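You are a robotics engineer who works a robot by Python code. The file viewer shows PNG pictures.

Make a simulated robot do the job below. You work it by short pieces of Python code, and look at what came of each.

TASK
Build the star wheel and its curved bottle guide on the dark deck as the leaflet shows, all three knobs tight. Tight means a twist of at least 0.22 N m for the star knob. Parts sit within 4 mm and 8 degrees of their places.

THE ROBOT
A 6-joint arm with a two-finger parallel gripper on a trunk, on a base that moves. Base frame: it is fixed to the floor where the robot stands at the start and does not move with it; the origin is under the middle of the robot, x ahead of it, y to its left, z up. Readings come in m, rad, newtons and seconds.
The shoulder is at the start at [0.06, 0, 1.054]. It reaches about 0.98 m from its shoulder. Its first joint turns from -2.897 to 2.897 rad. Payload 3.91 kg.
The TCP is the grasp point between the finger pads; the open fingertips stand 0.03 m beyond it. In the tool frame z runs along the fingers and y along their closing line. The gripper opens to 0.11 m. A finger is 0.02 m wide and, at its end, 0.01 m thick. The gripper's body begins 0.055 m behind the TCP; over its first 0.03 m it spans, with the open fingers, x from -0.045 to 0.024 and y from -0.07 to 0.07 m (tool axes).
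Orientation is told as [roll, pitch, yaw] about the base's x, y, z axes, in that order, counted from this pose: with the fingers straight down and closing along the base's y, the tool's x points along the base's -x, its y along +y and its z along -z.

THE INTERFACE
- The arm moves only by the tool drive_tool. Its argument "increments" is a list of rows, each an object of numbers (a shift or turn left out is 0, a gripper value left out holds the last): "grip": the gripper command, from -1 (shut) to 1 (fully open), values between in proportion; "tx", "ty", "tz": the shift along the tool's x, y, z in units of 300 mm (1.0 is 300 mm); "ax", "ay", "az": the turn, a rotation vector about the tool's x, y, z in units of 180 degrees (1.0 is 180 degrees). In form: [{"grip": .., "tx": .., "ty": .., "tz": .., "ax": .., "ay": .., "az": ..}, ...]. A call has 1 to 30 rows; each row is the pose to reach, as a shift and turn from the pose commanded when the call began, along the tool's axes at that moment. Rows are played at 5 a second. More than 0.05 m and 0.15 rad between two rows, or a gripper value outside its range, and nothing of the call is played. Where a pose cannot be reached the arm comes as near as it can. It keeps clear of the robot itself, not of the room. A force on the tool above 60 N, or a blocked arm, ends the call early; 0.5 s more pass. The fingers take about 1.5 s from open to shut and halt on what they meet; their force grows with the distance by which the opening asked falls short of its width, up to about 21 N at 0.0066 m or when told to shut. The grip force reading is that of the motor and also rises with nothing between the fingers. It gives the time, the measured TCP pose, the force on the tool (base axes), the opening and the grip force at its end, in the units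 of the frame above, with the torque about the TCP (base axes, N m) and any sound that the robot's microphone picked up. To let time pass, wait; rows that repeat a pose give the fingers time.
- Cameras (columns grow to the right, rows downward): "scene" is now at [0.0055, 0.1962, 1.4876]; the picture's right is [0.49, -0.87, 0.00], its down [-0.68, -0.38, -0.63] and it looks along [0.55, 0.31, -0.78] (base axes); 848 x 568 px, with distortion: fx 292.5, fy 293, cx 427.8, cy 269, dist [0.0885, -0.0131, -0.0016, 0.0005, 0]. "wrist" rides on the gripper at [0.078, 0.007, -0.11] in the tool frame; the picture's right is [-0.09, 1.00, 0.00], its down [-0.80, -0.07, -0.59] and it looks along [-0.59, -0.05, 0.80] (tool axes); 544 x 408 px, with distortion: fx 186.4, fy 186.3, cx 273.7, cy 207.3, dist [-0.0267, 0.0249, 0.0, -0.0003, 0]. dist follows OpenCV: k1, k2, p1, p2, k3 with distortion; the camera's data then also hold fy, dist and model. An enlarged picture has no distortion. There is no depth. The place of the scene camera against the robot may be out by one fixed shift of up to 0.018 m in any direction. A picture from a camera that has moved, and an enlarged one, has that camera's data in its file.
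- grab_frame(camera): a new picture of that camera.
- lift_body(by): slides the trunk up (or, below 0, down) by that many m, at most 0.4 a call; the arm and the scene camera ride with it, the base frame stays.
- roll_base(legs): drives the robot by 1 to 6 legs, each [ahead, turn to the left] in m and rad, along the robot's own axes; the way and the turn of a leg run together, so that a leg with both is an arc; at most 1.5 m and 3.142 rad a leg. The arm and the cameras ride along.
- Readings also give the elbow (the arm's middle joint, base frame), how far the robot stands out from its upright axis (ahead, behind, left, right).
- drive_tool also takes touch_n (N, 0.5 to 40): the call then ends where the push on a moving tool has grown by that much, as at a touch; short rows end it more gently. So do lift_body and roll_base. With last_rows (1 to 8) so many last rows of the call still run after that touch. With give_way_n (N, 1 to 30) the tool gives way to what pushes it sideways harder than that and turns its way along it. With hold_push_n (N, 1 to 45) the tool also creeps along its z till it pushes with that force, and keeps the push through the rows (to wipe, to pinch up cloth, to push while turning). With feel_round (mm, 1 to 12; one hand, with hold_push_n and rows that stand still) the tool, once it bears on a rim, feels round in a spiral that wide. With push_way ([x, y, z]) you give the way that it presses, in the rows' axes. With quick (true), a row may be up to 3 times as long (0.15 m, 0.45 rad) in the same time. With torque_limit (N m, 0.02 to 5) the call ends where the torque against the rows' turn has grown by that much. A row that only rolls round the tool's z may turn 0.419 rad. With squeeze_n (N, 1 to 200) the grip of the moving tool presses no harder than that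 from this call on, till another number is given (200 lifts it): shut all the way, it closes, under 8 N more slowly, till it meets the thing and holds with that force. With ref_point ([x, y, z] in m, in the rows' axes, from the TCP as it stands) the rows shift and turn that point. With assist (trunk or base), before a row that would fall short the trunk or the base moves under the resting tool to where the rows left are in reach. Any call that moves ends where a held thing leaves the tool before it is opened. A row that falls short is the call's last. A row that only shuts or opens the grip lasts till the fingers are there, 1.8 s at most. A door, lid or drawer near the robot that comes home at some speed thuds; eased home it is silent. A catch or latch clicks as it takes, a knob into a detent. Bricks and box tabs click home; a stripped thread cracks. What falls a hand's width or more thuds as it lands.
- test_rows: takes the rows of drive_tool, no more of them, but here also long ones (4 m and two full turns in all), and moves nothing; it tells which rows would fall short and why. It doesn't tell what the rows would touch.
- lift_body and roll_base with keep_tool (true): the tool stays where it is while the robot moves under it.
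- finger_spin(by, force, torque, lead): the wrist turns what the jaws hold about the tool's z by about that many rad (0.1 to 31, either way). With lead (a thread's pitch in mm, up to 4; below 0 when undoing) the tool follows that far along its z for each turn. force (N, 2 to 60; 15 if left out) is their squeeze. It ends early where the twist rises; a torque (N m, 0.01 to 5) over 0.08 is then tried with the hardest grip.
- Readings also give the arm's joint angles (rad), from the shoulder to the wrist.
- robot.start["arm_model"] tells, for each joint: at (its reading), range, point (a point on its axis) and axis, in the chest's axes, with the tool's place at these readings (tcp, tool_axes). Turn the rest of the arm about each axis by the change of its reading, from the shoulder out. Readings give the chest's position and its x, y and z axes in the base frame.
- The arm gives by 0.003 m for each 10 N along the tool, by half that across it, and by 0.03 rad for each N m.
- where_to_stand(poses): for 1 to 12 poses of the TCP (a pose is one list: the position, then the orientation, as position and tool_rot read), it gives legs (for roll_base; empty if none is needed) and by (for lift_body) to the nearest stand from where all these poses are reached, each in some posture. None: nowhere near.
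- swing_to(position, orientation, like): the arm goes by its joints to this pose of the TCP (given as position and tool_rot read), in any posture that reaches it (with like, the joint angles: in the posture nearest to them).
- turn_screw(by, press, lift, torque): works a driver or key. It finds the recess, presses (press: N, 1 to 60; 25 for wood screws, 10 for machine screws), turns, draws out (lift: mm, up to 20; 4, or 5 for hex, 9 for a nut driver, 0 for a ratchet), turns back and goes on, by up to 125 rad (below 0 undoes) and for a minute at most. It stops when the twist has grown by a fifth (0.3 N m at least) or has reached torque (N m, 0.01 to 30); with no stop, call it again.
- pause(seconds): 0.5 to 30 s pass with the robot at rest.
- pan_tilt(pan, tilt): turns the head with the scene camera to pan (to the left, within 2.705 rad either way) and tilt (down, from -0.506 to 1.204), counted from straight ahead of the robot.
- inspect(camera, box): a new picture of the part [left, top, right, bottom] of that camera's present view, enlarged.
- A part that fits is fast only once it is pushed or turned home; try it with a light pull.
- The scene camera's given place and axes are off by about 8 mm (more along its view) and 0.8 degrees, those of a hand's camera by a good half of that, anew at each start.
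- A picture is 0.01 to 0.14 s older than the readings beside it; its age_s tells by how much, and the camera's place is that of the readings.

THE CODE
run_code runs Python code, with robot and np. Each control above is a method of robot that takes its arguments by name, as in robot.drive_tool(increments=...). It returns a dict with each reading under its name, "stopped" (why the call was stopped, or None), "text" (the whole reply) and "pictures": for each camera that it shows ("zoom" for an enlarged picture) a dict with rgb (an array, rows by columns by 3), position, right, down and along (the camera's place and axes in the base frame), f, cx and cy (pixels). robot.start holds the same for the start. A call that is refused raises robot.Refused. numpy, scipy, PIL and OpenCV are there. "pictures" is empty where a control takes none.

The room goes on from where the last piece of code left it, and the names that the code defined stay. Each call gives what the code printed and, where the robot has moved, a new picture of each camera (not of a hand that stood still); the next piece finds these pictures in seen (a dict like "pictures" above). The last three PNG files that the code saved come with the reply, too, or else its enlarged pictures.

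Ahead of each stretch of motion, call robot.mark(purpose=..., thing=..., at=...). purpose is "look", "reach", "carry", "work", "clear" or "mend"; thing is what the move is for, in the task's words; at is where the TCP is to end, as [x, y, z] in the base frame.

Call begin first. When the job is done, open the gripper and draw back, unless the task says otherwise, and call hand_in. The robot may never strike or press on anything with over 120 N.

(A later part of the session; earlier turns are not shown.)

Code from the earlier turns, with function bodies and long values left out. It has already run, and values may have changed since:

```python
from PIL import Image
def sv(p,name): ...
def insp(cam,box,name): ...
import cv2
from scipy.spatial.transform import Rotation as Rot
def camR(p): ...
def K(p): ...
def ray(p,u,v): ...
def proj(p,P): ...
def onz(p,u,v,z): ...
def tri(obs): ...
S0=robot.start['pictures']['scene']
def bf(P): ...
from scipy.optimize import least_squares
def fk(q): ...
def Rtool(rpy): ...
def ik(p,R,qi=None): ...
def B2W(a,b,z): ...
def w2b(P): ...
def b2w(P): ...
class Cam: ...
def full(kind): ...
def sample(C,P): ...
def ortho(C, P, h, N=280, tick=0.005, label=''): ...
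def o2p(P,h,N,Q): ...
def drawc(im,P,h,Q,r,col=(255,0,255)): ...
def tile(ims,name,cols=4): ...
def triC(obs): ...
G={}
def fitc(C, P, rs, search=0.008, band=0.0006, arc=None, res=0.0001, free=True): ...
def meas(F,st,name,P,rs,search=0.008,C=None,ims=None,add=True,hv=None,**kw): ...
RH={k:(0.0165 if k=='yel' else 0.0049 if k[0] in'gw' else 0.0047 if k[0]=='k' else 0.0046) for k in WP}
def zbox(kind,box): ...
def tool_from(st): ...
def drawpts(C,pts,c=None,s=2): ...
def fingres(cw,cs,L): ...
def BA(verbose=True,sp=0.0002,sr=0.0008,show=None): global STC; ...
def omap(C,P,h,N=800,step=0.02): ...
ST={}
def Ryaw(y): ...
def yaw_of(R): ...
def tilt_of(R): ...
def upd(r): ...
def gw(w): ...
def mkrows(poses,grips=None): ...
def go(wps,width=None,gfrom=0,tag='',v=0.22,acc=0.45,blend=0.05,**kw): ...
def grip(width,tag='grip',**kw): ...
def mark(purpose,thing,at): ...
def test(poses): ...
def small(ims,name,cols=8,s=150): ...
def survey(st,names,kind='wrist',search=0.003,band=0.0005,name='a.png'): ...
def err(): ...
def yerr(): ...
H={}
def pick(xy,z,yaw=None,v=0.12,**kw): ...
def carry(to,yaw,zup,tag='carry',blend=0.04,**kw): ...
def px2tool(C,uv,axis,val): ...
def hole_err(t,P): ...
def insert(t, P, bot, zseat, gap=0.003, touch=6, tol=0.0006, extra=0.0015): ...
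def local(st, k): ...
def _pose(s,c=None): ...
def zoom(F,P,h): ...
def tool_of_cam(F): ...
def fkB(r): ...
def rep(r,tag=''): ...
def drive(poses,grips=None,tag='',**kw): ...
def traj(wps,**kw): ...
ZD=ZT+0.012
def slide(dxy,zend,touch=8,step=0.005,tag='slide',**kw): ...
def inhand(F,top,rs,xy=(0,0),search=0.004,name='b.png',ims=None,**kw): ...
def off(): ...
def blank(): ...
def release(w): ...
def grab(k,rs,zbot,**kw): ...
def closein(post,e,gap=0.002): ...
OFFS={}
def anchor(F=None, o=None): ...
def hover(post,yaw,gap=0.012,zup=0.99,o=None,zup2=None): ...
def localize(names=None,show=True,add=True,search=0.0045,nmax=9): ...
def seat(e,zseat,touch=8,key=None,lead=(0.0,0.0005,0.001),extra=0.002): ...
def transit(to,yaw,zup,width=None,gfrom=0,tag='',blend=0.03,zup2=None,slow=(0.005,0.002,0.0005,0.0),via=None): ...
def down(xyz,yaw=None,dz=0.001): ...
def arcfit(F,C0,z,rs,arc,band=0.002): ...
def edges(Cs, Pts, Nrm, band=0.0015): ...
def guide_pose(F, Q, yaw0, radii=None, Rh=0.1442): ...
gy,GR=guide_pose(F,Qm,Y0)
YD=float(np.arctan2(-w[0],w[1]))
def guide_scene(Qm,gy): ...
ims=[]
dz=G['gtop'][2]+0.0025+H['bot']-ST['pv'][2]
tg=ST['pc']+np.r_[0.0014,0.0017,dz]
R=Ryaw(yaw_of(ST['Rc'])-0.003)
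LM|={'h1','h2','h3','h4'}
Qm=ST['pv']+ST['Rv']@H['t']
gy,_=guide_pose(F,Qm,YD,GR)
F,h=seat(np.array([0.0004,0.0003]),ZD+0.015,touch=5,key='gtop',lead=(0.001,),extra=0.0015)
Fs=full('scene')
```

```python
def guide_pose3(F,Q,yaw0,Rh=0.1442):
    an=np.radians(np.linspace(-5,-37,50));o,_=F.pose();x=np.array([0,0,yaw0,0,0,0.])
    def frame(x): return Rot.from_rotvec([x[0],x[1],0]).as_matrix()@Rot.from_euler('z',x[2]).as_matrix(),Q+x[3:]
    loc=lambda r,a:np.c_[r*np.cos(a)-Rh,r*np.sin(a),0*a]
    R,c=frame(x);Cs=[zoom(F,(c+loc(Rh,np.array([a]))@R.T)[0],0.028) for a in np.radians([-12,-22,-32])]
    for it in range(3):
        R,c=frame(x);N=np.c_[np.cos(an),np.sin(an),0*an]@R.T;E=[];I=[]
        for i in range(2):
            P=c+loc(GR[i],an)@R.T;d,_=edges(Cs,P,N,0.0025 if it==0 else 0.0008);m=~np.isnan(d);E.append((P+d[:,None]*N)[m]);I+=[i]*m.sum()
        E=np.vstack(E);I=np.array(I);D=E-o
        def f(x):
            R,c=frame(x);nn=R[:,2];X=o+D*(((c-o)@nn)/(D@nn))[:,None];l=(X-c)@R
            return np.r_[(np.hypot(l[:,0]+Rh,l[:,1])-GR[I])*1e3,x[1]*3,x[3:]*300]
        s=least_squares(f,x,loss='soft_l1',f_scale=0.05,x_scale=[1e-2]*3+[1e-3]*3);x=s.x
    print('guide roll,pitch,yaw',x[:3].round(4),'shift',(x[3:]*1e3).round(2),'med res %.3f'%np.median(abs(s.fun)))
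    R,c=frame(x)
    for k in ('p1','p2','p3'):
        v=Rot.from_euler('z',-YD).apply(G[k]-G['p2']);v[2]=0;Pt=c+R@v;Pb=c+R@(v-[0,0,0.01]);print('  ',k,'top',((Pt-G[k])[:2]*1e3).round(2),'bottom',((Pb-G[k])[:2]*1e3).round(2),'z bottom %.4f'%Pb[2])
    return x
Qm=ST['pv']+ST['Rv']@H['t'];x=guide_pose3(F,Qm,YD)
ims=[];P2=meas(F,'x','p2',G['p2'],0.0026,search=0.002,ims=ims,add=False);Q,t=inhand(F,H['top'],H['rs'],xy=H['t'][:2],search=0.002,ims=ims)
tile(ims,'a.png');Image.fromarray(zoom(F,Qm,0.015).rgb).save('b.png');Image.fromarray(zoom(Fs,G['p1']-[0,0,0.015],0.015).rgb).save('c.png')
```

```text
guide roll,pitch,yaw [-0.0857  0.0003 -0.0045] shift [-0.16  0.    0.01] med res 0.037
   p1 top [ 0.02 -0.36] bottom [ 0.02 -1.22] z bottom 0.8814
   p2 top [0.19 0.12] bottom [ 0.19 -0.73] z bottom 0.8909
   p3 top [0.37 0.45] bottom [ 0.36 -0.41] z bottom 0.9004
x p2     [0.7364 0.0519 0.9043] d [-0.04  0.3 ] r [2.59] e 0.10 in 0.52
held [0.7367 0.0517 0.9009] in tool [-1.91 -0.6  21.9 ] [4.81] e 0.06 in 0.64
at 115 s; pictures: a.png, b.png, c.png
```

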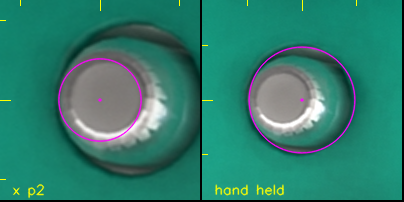

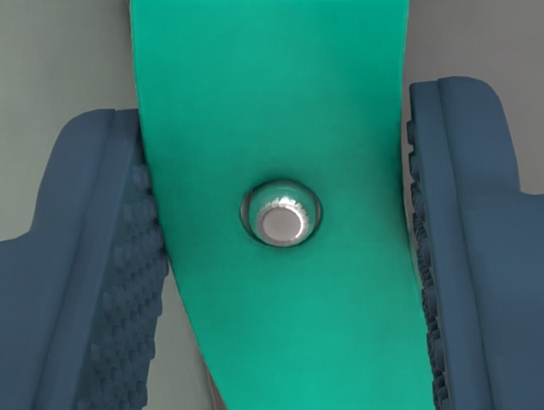

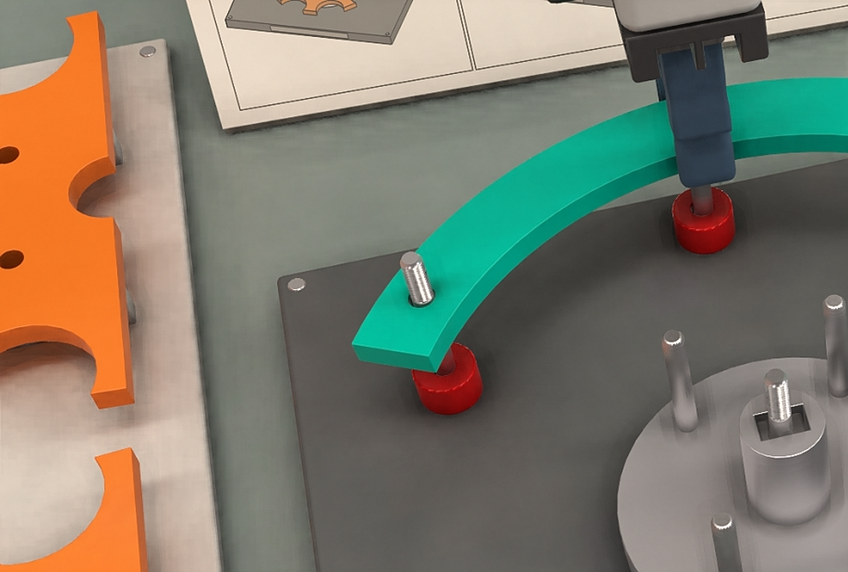

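```python
def about(piv_tool,rv,shift,m,lift=0):
    p0,Rr=ST['pc'].copy(),ST['Rc'].copy();c=p0+Rr@piv_tool;out=[]
    for s in np.linspace(0,1,m+1)[1:]:
        R=Rot.from_rotvec(np.array(rv)*s).as_matrix()@Rr;out.append((c+np.array(shift)*min(1,2*s)-R@piv_tool,R))
    return out
mark('mend','bottle guide',np.r_[G['p2'][:2],ZD+0.015+H['bot']])
piv=H['t']+[0,0,0.005]
drive(about(piv,[0.06,0,0],[-0.0007,-0.0002,0.003],5),tag='level')
F=localize(add=False);Q,t=inhand(F,H['top'],H['rs'],xy=H['t'][:2],search=0.002);x=guide_pose3(F,Q,YD)
Fs=full('scene');Image.fromarray(zoom(Fs,np.r_[0.70,0.052,ST['pv'][2]-0.025],0.13).rgb).save('a.png')
```

```text
level t 116.8 pc [0.7366 0.0492 0.9265] rd [-2.2 -0.3  0.6] fk [-1.4 -1.3  0.9] fkyaw 0.6 F [ 0.6 -0.  -1.1] M [-0.04  0.   -0.02] w 0.0305 gf 20.6  
W34 vis [0.7356 0.0487 0.9266] vis-pc [-1.02 -0.53  0.11] tilt [52.2  0.6] yaw 1.5450 sc [ 1.  -0.7 -0.6  0.6 -0.4  0.6] h2:0.43 c:0.03 h1:0.04
held [0.7363 0.052  0.9048] in tool [-2.13 -0.63 21.92] [4.89] e 0.02 in 0.97
guide roll,pitch,yaw [-0.0244 -0.0023 -0.0026] shift [-0.17 -0.   -0.04] med res 0.033
   p1 top [-0.65  0.16] bottom [-0.63 -0.09] z bottom 0.8919
   p2 top [-0.27  0.37] bottom [-0.25  0.13] z bottom 0.8948
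   p3 top [0.1  0.22] bottom [ 0.12 -0.02] z bottom 0.8973
at 117 s; pictures: scene, wrist, b.png, a.png
```

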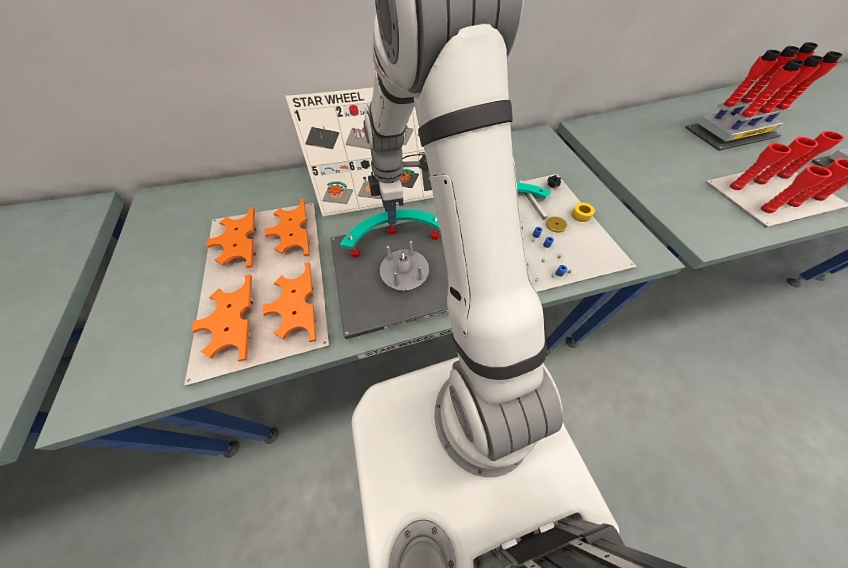

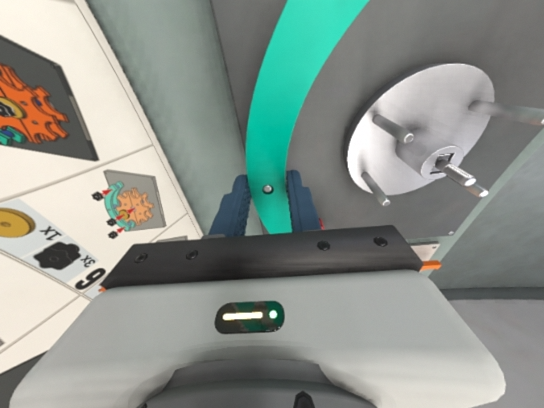

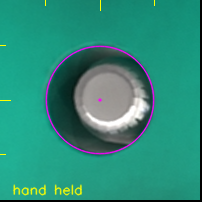

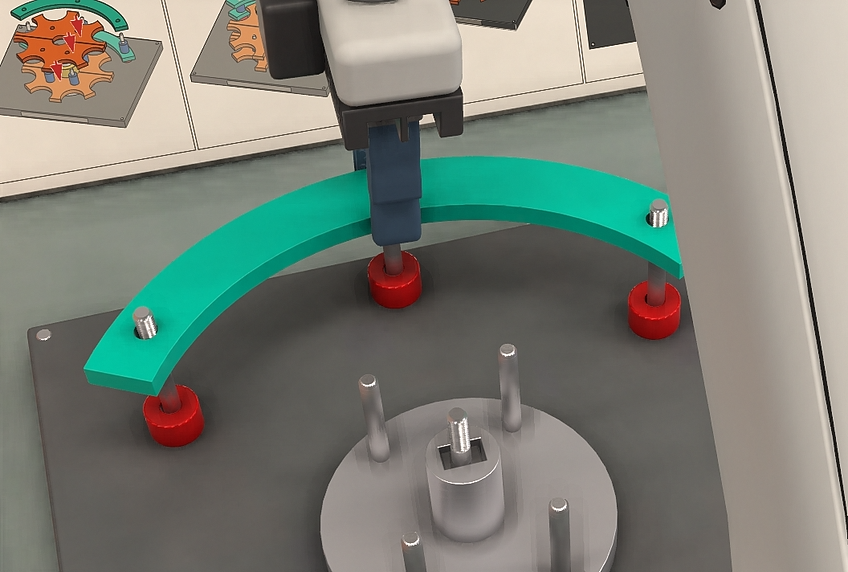

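```python
def ends(zs):
    Fs=full('scene');ims=[];big=[]
    for k,z in zs.items():
        Pt=meas(Fs,'x',k,G[k],0.003,search=0.002,ims=ims,add=False,band=0.0004)
        Q=meas(Fs,'x',k+'hole',np.r_[Pt[:2],z],0.00484,search=0.0015,ims=ims,add=False,arc=(80,280),free=False)
        print('   hole - stud',((Q-Pt)[:2]*1e3).round(2))
        big.append(ortho(zoom(Fs,Q,0.01),np.r_[Pt[:2],z],0.012,N=480,tick=0.001))
    tile(ims,'a.png');tile(big,'b.png')
ends({'p1':0.9019,'p3':0.9073})
```

```text
x p1     [0.6858 0.1622 0.9142] d [ 0.42 -0.15] r [3.14] e 0.06 in 0.88
x p1hole [0.6865 0.163  0.9019] d [0.73 0.78] r [4.84] e 0.08 in 0.60
   hole - stud [0.73 0.78]
x p3     [ 0.6842 -0.0589  0.9143] d [ 0.25 -0.34] r [3.09] e 0.06 in 0.77
x p3hole [ 0.6825 -0.0574  0.9073] d [-1.74  1.5 ] r [4.84] e 0.14 in 0.46
   hole - stud [-1.74  1.5 ]
at 117 s; pictures: a.png, b.png
```

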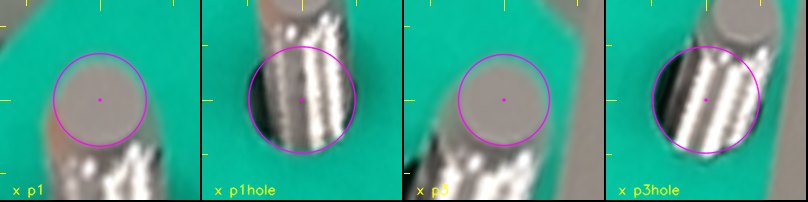

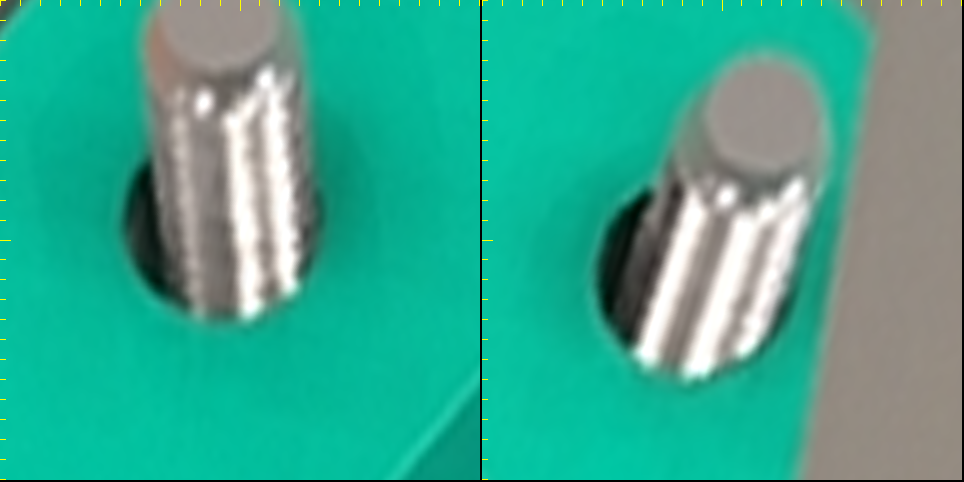

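```python
p=ST['pc'].copy();R=ST['Rc'].copy()
drive([(p+[0,-0.0010,0.002],R),(p+[0,-0.0010,0.0025],R),(p+[0,-0.0010,0.001],R)],tag='shift')
F=localize(add=False);Q,t=inhand(F,H['top'],H['rs'],xy=H['t'][:2],search=0.002);x=guide_pose3(F,Q,YD)
ends({'p1':0.9035,'p3':0.9065})
```

```text
shift t 117.7 pc [0.7366 0.0482 0.9275] rd [-1.9 -1.3  2. ] fk [-0.8 -1.6  1.4] fkyaw 1.3 F [-0.2  0.3 -1.5] M [ 0.   -0.01  0.01] w 0.0305 gf 21.6  
W35 vis [0.7354 0.0471 0.9273] vis-pc [-1.24 -1.08 -0.18] tilt [54.1  0.6] yaw 1.5445 sc [ 0.7 -1.1 -0.2  0.1 -0.9  1.5] h2:0.09 c:0.06 h4:0.11
held [0.7361 0.0504 0.9055] in tool [-2.13 -0.64 21.92] [4.86] e 0.02 in 1.00
guide roll,pitch,yaw [-0.0226 -0.0037 -0.0031] shift [-0.18  0.   -0.01] med res 0.038
   p1 top [-0.81 -1.32] bottom [-0.77 -1.55] z bottom 0.8928
   p2 top [-0.49 -1.14] bottom [-0.45 -1.37] z bottom 0.8955
   p3 top [-0.17 -1.27] bottom [-0.13 -1.49] z bottom 0.8978
x p1     [0.6858 0.1621 0.9142] d [ 0.45 -0.2 ] r [3.12] e 0.06 in 0.84
x p1hole [0.6862 0.1613 0.9035] d [ 0.46 -0.82] r [4.84] e 0.11 in 0.56
   hole - stud [ 0.46 -0.82]
x p3     [ 0.6843 -0.059   0.9143] d [ 0.29 -0.4 ] r [3.1] e 0.06 in 0.81
x p3hole [ 0.684  -0.0596  0.9065] d [-0.28 -0.58] r [4.84] e 0.10 in 0.64
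   hole - stud [-0.28 -0.58]
at 118 s; pictures: scene, wrist, a.png, b.png
```

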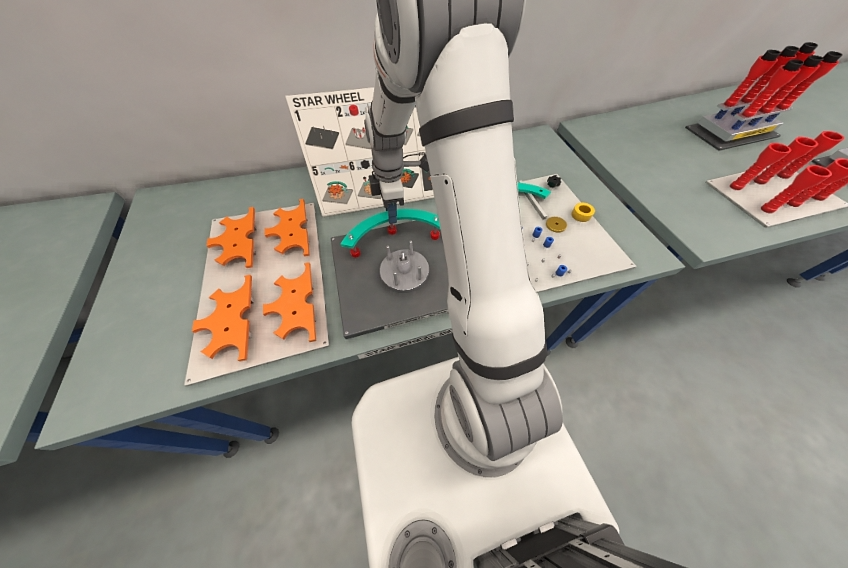

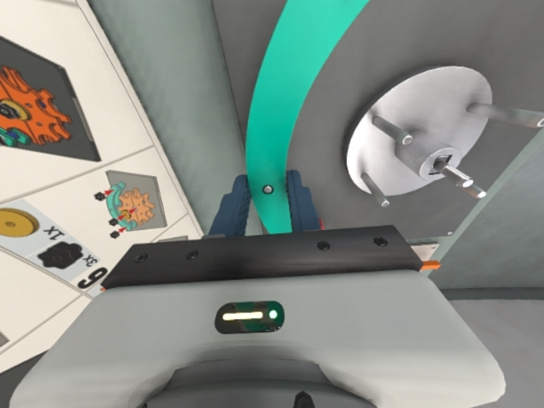

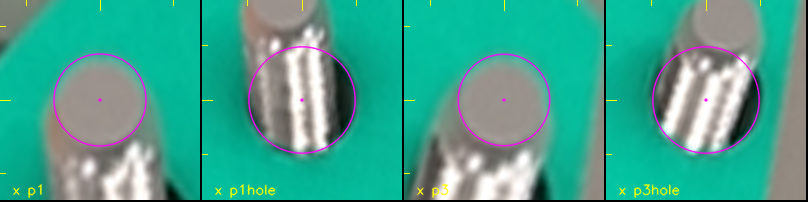

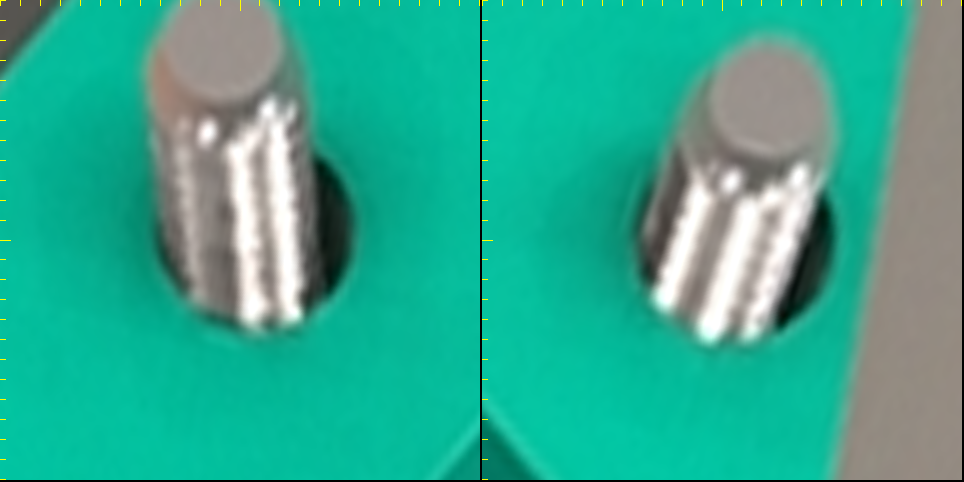

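```python
p=ST['pc'].copy();R=ST['Rc'].copy()
drive([(p+[0,0.0006,-d],R) for d in (0,0.001,0.003,0.005,0.008)],tag='past step')
F=localize(add=False);Q,t=inhand(F,H['top'],H['rs'],xy=H['t'][:2],search=0.002);x=guide_pose3(F,Q,YD)
if abs(x[0]+0.022)<0.012:
    F,h=seat(np.zeros(2),ZD+0.015,touch=6,lead=(0.003,),extra=0.001)
Fs=full('scene');Image.fromarray(zoom(Fs,np.r_[0.70,0.052,ST['pv'][2]-0.025],0.13).rgb).save('a.png')
```

```text
past step t 118.9 pc [0.7366 0.0488 0.9195] rd [-0.8 -0.6  1.4] fk [-0.4 -0.8  1.4] fkyaw 2.6 F [ 0.3 -0.1 -0.4] M [-0.03 -0.02  0.  ] w 0.0305 gf 20.4  
W36 vis [0.7356 0.0489 0.9191] vis-pc [-1.04  0.1  -0.35] tilt [55.4  2.3] yaw 1.5459 sc [ 0.8 -1.4 -0.2  0.3  0.2  0.3] p2:0.07 c:0.05 h1:0.15
held [0.7365 0.0537 0.8973] in tool [-3.56 -0.82 21.99] [4.91] e 0.15 in 0.33
guide roll,pitch,yaw [-0.0201  0.0008  0.0082] shift [-0.39 -0.   -0.02] med res 0.034
   p1 top [-1.91  1.33] bottom [-1.92  1.12] z bottom 0.8852
   p2 top [-0.33  2.09] bottom [-0.34  1.89] z bottom 0.8873
   p3 top [1.25 1.37] bottom [1.24 1.17] z bottom 0.8896
seat t 120.9 pc [0.7366 0.0488 0.8853] rd [ 0.1 -1.1  1.1] fk [-0.7 -1.7  1.6] fkyaw 0.1 F [-1.1  0.6 -0.9] M [ 0.03 -0.03 -0.1 ] w 0.0305 gf 21.1  
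W37 vis [0.736  0.0474 0.8854] vis-pc [-0.6  -1.42  0.12] tilt [56.3  1.4] yaw 1.5434 sc [ 0.1  0.1 -0.  -0.   0.   0. ] h2:0.00
above seat mm -0.5
at 121 s; pictures: scene, wrist, b.png, a.png
```

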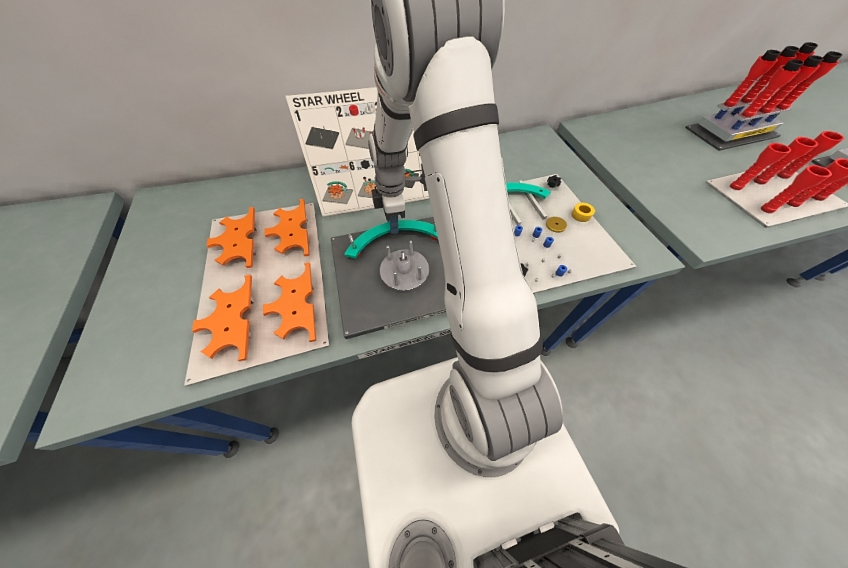

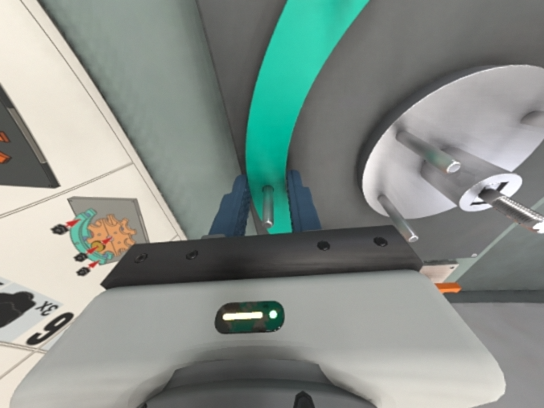

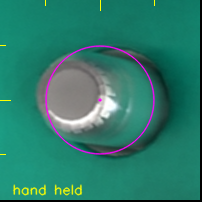

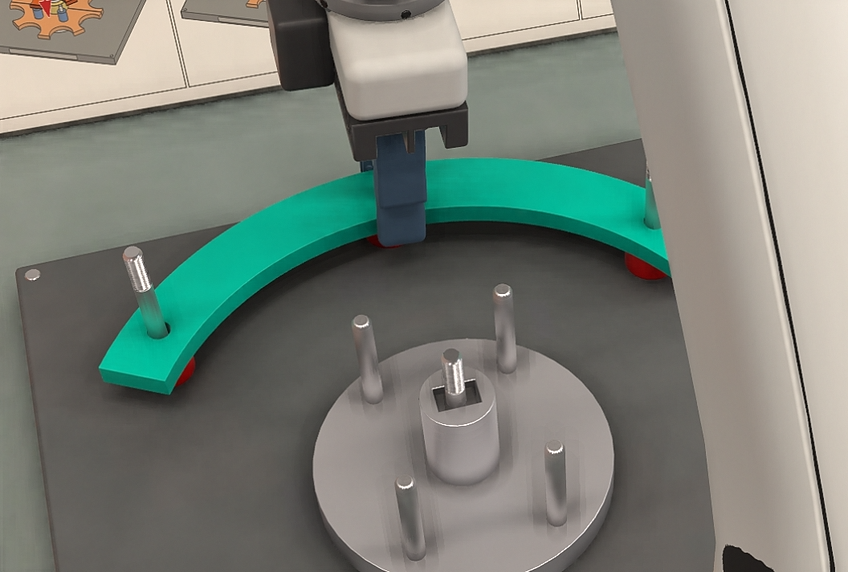

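```python
C0=Cam(S0,'scene');bl=C0.onz((352,229),0.824);o,Rr=C0.pose();d=Rr@np.r_[C0.nrm((332,123))[0],1];d/=np.linalg.norm(d)
br=C0.onz((479,216),0.824);Hh=np.linalg.norm(br-bl)/1.414
ss=np.linspace(0.4,1.6,1200);dist=np.linalg.norm(o+ss[:,None]*d-bl,axis=1);print('leaflet',bl,br,[(o+ss[i]*d).round(3) for i in np.where(np.diff(np.sign(dist-Hh)))[0]])
def star_frame(a,b):
    u=(a-b)[:2];ang=np.arctan2(u[1],u[0])+np.pi/2;mid=(a+b)/2
    return mid-0.040*np.array([np.cos(ang),np.sin(ang),0]),float(ang)
def star_grip(s,sgn):
    c,ang=star_frame(G[s+'a'],G[s+'b']);psi=ang+sgn*np.pi/8
    return c+0.0707*np.array([np.cos(psi),np.sin(psi),0]),psi
M,psi=star_grip('s3',1);print(M,psi)
mark('clear','bottle guide',ST['pc']+[0,0,0.09])
release(0.052)
mark('reach','star half',np.r_[M[:2],0.872])
transit(np.r_[M[:2],0.898]-np.array([-0.001,0.0,-0.001]),psi,0.985,tag='reach',zup2=0.975,width=0.11,gfrom=2)
F=localize()
P=np.r_[M[:2],0.854];Image.fromarray(omap(zoom(F,P,0.09),P,0.11,N=800)).save('a.png')
```

```text
leaflet [0.8703 0.2339 0.824 ] [ 0.8503 -0.1859  0.824 ] [array([0.978, 0.224, 1.101]), array([1.003, 0.227, 1.09 ])]
[0.7869 0.3419 0.8539] 1.9571165806553
open t 121.7 pc [0.7366 0.0488 0.8853] rd [ 0.3 -1.1  0.9] fk [-0.4 -1.8  1. ] fkyaw 0.0 F [ 0.1 -0.5  0.2] M [ 0.02 -0.01  0.01] w 0.0516 gf 0.1  ['mean force: [-0.54, 0.08, -0.28]']
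reach t 125.6 pc [0.7879 0.3419 0.899 ] rd [-1.4 -0.2  0.5] fk [-1.8 -0.1  0.6] fkyaw -0.7 F [-0.1 -0.2  0.2] M [0.01 0.03 0.01] w 0.1103 gf 0.1  
W38 vis [0.786  0.3425 0.8982] vis-pc [-1.9   0.57 -0.75] tilt [ 1.9 -4. ] yaw 1.9534 sc [ 0.5 -0.6  0.6 -0.1 -0.1  1.3] s3b:0.04 s3a:0.03 s1a:0.03 s1b:0.04
at 126 s; pictures: scene, wrist, a.png
```

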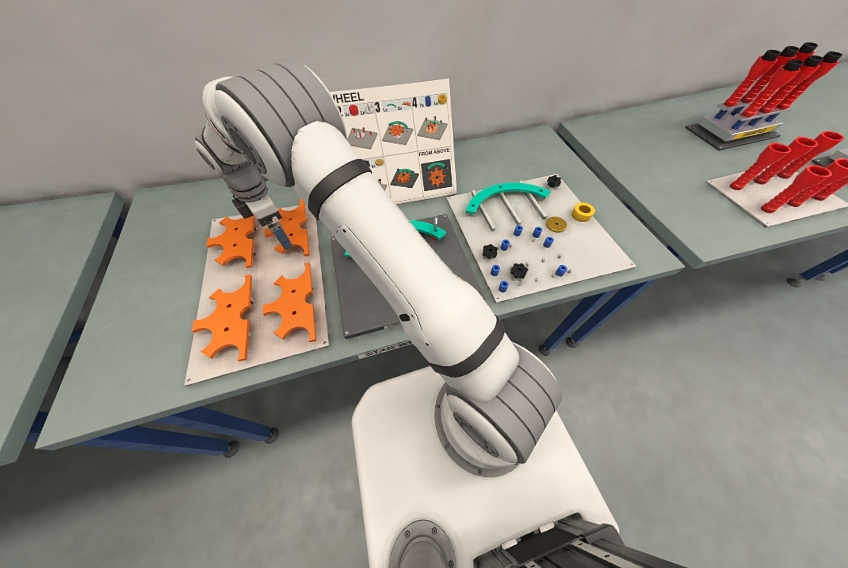

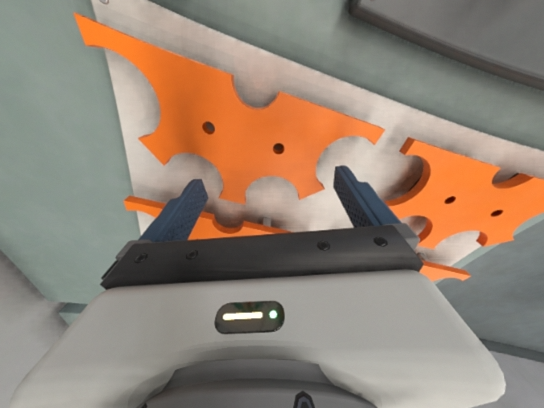

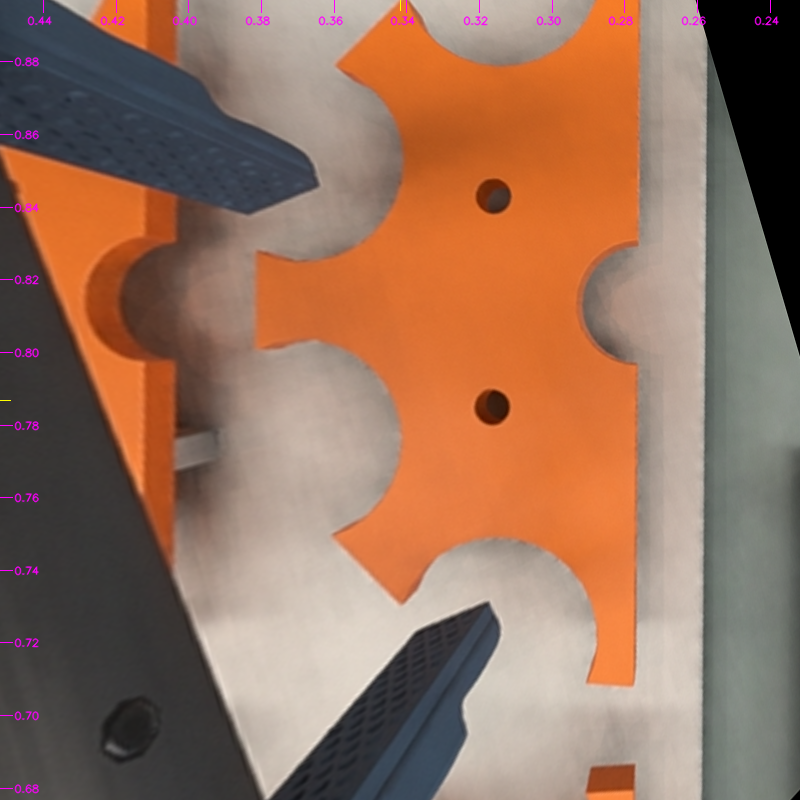

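```python
def pockets(F,s,sgn):
    c,ang=star_frame(G[s+'a'],G[s+'b']);psi=ang+sgn*np.pi/8;out=[];ims=[]
    for d in (-np.pi/4,np.pi/4):
        a=psi+d;P=c+0.1*np.array([np.cos(a),np.sin(a),0]);a0=np.degrees(a)+180
        out.append(meas(F,'x','pocket',P,0.0272,search=0.003,ims=ims,add=False,arc=(a0-70,a0+70),band=0.001))
    tile(ims,'b.png');v=out[1]-out[0];print('centre dist',np.linalg.norm(v),[np.linalg.norm(p-c) for p in out])
    return (out[0]+out[1])/2,float(np.arctan2(v[1],v[0])-np.pi/2)%(2*np.pi)
M2,psi2=pockets(F,'s3',1);print(M2-M,psi2-psi)
assert np.linalg.norm(M2-M)<0.003 and abs(psi2-psi)<0.03
RP=np.linalg.norm((M2-star_frame(G['s3a'],G['s3b'])[0])[:2]);print(RP)
down(np.r_[M2[:2],0.8685],yaw=psi2+(yaw_of(ST['Rc'])-yaw_of(ST['Rv']))*0.5)
def star_hand(F,ts,name='a.png'):
    ims=[];Qs=[];T2=[]
    for t in ts:
        Q,t2=inhand(F,t[2],[0.00484],xy=t[:2],search=0.003,ims=ims);Qs.append(Q);T2.append(t2)
    tile(ims,name);print('hole spacing %.2f'%(np.linalg.norm(Qs[0]-Qs[1])*1e3));return Qs,T2
def star_grab(s):
    grip(0);LM.discard(s+'a');LM.discard(s+'b');F=localize()
    ts=[ST['Rv'].T@(G[s+k]-ST['pv']) for k in 'ab'];Qs,H['ts']=star_hand(F,ts)
    H['top']=ST['pv'][2]-G[s+'a'][2];H['bot']=H['top']+0.010;return F
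F=star_grab('s3')
```

```text
x pocket [0.8525 0.3686 0.8539] d [0.13 0.01] r [27.49] e 0.05 in 0.96
x pocket [0.7215 0.3151 0.8539] d [ 0.08 -0.13] r [27.38] e 0.04 in 0.94
centre dist 0.14151823826183085 [np.float64(0.10006352359633126), np.float64(0.09986998804916085)]
[ 0.0001 -0.      0.    ] 0.0008619201224036033
0.07061521573671964
down t 126.8 pc [0.7889 0.3413 0.8703] rd [-2.  -1.2  0.6] fk [-0.8 -0.9  2.3] fkyaw 3.4 F [ 0.3 -0.6 -0.7] M [-0.01 -0.02  0.01] w 0.1103 gf 0.1  
grip t 128.1 pc [0.7889 0.3413 0.8703] rd [-0.6 -0.8  1.4] fk [-1.3 -1.1  1.1] fkyaw 5.7 F [ 0.2 -0.1 -0.1] M [0.07 0.02 0.  ] w 0.0911 gf 20.8  ['mean force: [-0.09, 0.27, 0.19]']
W39 vis [0.7882 0.3411 0.8699] vis-pc [-0.73 -0.13 -0.39] tilt [1.6 0.3] yaw 1.9618 sc [-0.3 -0.9  0.6  0.3 -0.4 -0. ] s1a:0.02 s1b:0.02
held [0.8438 0.317  0.8539] in tool [ 43.57 -42.27  15.94] [4.87] e 0.04 in 0.89
held [0.7856 0.3171 0.8539] in tool [21.21 11.56 15.94] [4.93] e 0.04 in 1.00
hole spacing 58.28
at 128 s; pictures: scene, wrist, b.png, a.png
```

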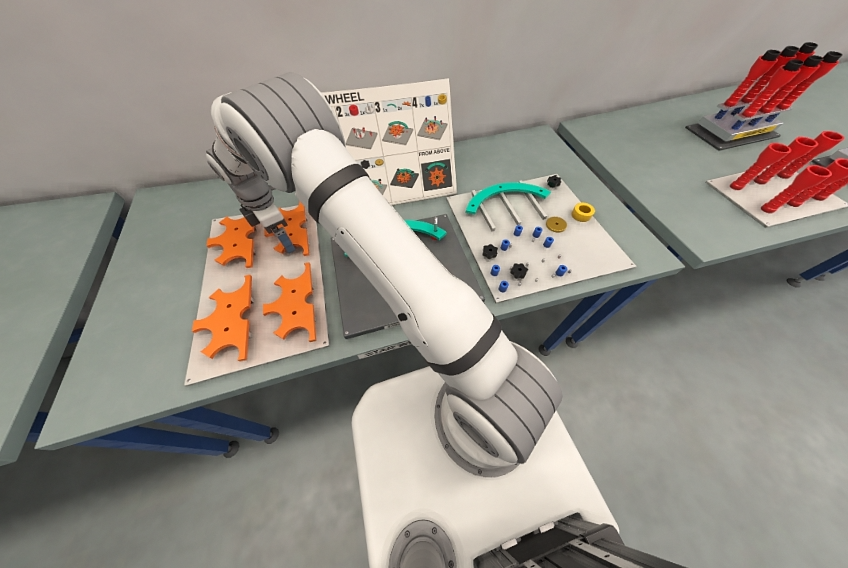

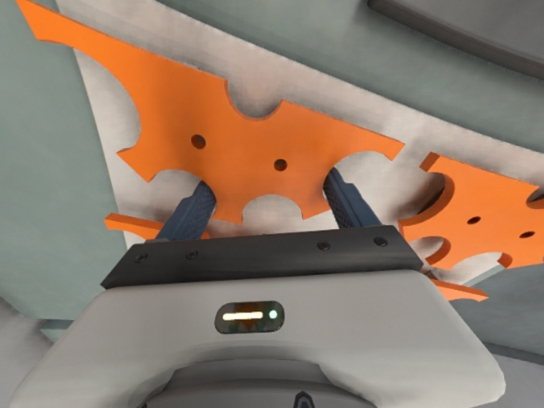

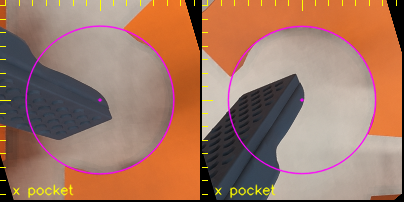

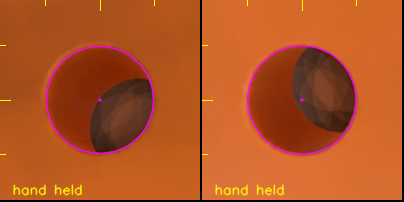

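```python
def star_target(pins):
    ta,tb=H['ts'];v=G[pins[0]]-G[pins[1]];u=Ryaw(0)@(ta-tb)
    yaw=float((np.arctan2(v[1],v[0])-np.arctan2(u[1],u[0])+np.pi/2)%(2*np.pi)-np.pi/2)
    p=(G[pins[0]]+G[pins[1]])/2-Ryaw(yaw)@((ta+tb)/2);return p[:2],yaw
def star_err(F,pins):
    Qs,H['ts']=star_hand(F,H['ts']);es=[(Q-G[k])[:2] for Q,k in zip(Qs,pins)]
    v=G[pins[0]]-G[pins[1]];u=Qs[0]-Qs[1];dy=float((np.arctan2(u[1],u[0])-np.arctan2(v[1],v[0])+np.pi)%(2*np.pi)-np.pi)
    print('hole-pin mm',[(e*1e3).round(2) for e in es],'yaw err %.4f'%dy);return np.mean(es,0),dy,Qs
pins=('h2','h1');xy,yaw=star_target(pins);print(xy,yaw)
mark('carry','star half',np.r_[xy,ZD+0.015+H['bot']])
y0=yaw_of(ST['Rc'])
transit(np.r_[xy,0.9044+0.008+H['bot']]-np.array([-0.001,-0.0005,-0.001]),yaw,0.98,tag='carry',via=[np.r_[0.735,0.30,0.98,y0-0.3]])
F=localize();e,dy,Qs=star_err(F,pins)
Image.fromarray(zoom(F,(Qs[0]+Qs[1])/2-[0.02,0,0],0.05).rgb).save('b.png')
```

```text
[0.6567 0.0782] 0.3876298843551096
carry t 132.8 pc [0.6577 0.0787 0.9394] rd [-0.2 -0.9  2.3] fk [-1.2 -1.5  1.8] fkyaw 6.8 F [-0.   0.1 -1.7] M [ 0.07 -0.04  0.04] w 0.0911 gf 21.2  
W40 vis [0.6563 0.0774 0.9399] vis-pc [-1.44 -1.28  0.48] tilt [-0.  -0.4] yaw 0.3918 sc [ 1.1 -0.4 -0.1  0.7  0.1 -1.9] c:0.03 h4:0.79 p3:0.05 s1a:0.01 s4b:0.05
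held [0.6321 0.0216 0.9239] in tool [ 43.6  -42.34  15.94] [4.87] e 0.02 in 1.00
held [0.6323 0.0799 0.9239] in tool [21.25 11.44 15.94] [4.87] e 0.02 in 1.00
hole spacing 58.24
hole-pin mm [array([-0.2, -1.1]), array([-0.43, -0.86])] yaw err 0.0040
at 133 s; pictures: scene, wrist, a.png, b.png
```

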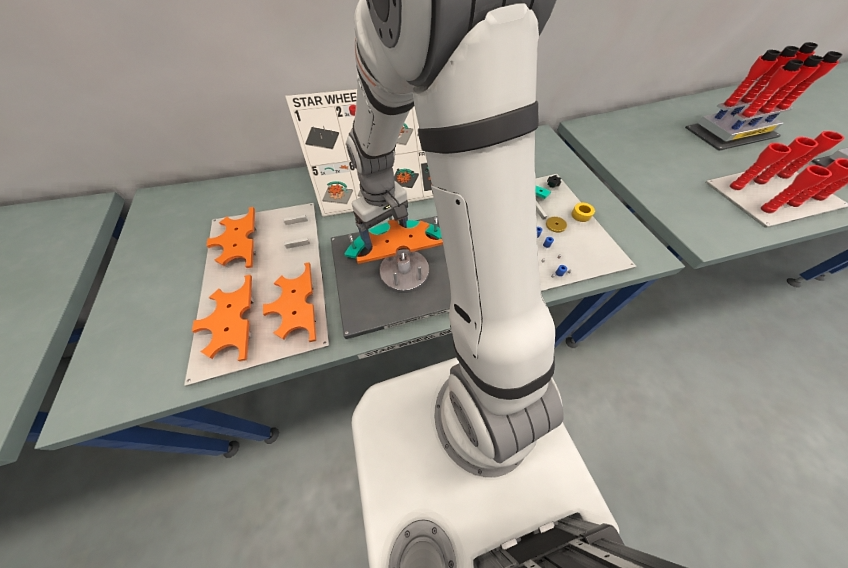

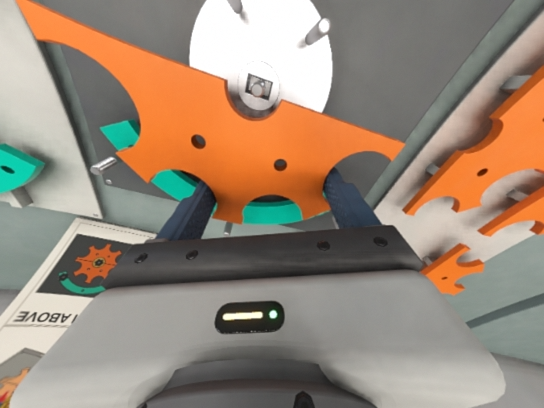

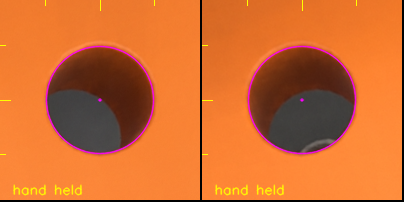

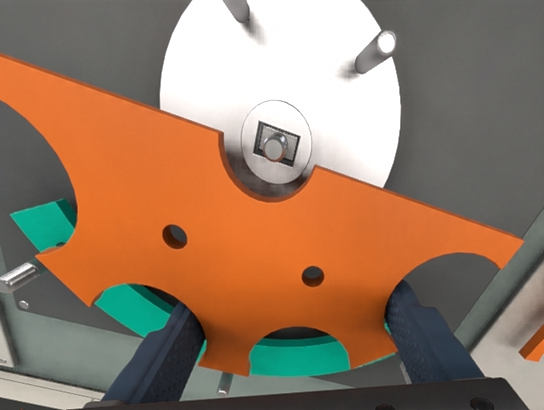

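```python
ims=[]
B=meas(F,'x','boss',np.r_[G['c'][:2],0.8964],0.0147,search=0.002,ims=ims,add=False,band=0.0008)
Bd=meas(F,'x','disc',np.r_[G['c'][:2],0.854],0.0616,search=0.002,ims=ims,add=False,band=0.001,arc=(100,260))
h4=meas(F,'x','h4',G['h4'],0.0026,search=0.002,ims=ims,add=False,band=0.0004)
tile([cv2.resize(m,(300,300)) for m in ims],'a.png')
Pc=np.r_[G['c'][:2],0.8964];Image.fromarray(ortho(zoom(F,Pc,0.016),Pc,0.016,N=640,tick=0.001)).save('b.png')
Image.fromarray(ortho(zoom(F,G['h4'],0.008),G['h4'],0.008,N=640,tick=0.001)).save('c.png')
print(G['c'],np.mean([G[k] for k in('h1','h2','h3','h4')],0))
```

```text
x boss   [0.5924 0.0518 0.8964] d [ 0.39 -0.59] r [14.54] e 0.07 in 0.73
x disc   [0.5925 0.0516 0.854 ] d [ 0.49 -0.8 ] r [61.6] e 0.06 in 0.49
x h4     [0.5523 0.0811 0.9044] d [-0.4 -0.1] r [2.72] e 0.04 in 0.76
[0.592  0.0524 0.9223] [0.5925 0.052  0.9044]
at 133 s; pictures: a.png, b.png, c.png
```

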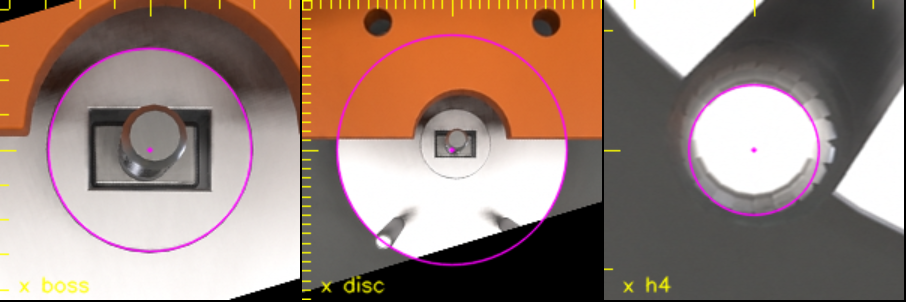

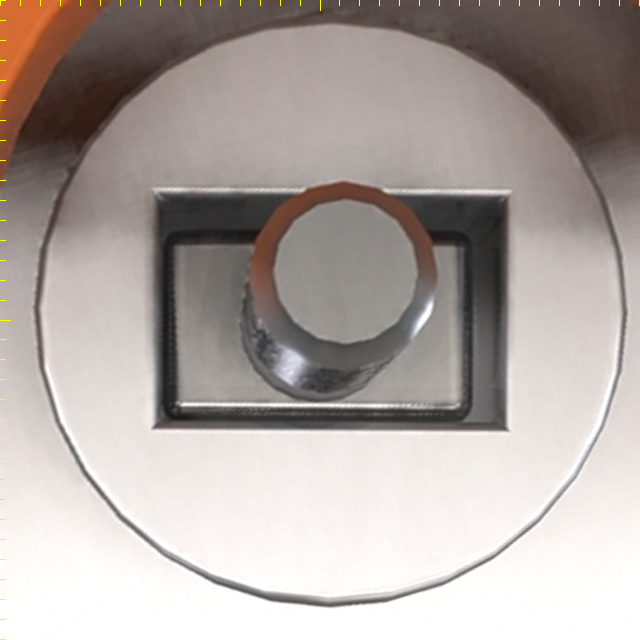

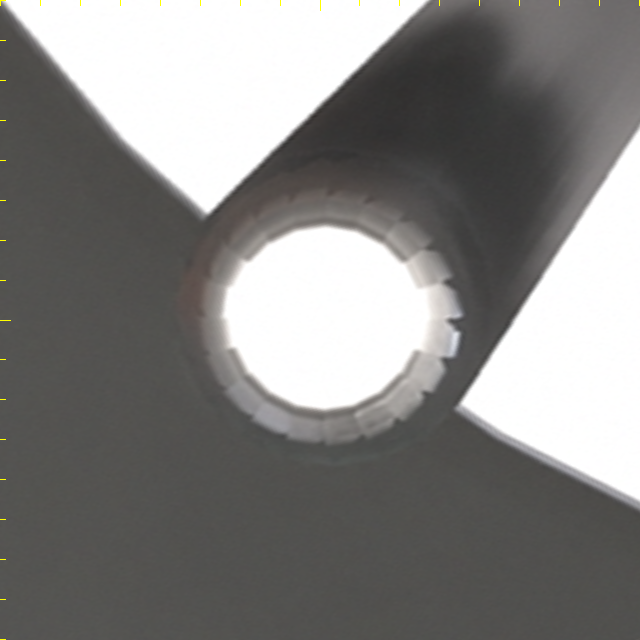

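```python
for k in ['h1','h2','h3','h4']: G[k]=G[k]+[-0.0001,-0.00015,0]
def seat(e,zseat,touch=8,key=None,lead=(0.0,0.0005,0.001),extra=0.002,dyaw=0,piv=None):
    o=off();p=ST['pc'].copy();R=Rot.from_euler('z',-dyaw).as_matrix()@ST['Rc'];xy=p[:2]-e
    if piv is not None: xy=xy+((ST['Rc']-R)@piv)[:2]
    if key: OFFS[key]=o.copy()
    zend=zseat+H['bot']-o[2]-extra;z1=p[2]-lead[-1];m=max(1,int(np.ceil((z1-zend)/0.005)))
    r=drive([(np.r_[xy,p[2]-d],R) for d in lead]+[(np.r_[xy,z],R) for z in np.linspace(z1,zend,m+1)[1:]],tag='seat',touch_n=touch)
    F=localize();h=ST['pv'][2]-H['bot']-zseat;print('above seat mm %.1f'%(h*1e3));return F,h
LM-={'h1','h2','h3','h4'}
F,h=seat(np.array([-0.0002,-0.0007]),ZD+0.015,touch=6,key='far',lead=(0.001,0.003),extra=0.0015,dyaw=dy,piv=np.mean(H['ts'],0))
Image.fromarray(zoom(F,np.r_[0.63,0.052,ST['pv'][2]-H['top']],0.05).rgb).save('b.png')
Fs=full('scene');Image.fromarray(zoom(Fs,np.r_[0.63,0.052,ST['pv'][2]-0.025],0.13).rgb).save('a.png')
```

```text
seat t 135.9 pc [0.658  0.0793 0.8781] rd [-0.5 -0.9  1.4] fk [-0.3 -1.6  2.3] fkyaw 0.4 F [ 0.5 -0.   1.2] M [0.02 0.04 0.  ] w 0.0911 gf 20.5  
W41 vis [0.6567 0.0776 0.8785] vis-pc [-1.34 -1.63  0.47] tilt [-1.   1.1] yaw 0.3822 sc [-0.3 -0.2  0.4  0.2 -0.4  0. ] s4b:0.00
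above seat mm -1.5
at 136 s; pictures: scene, wrist, b.png, a.png
```

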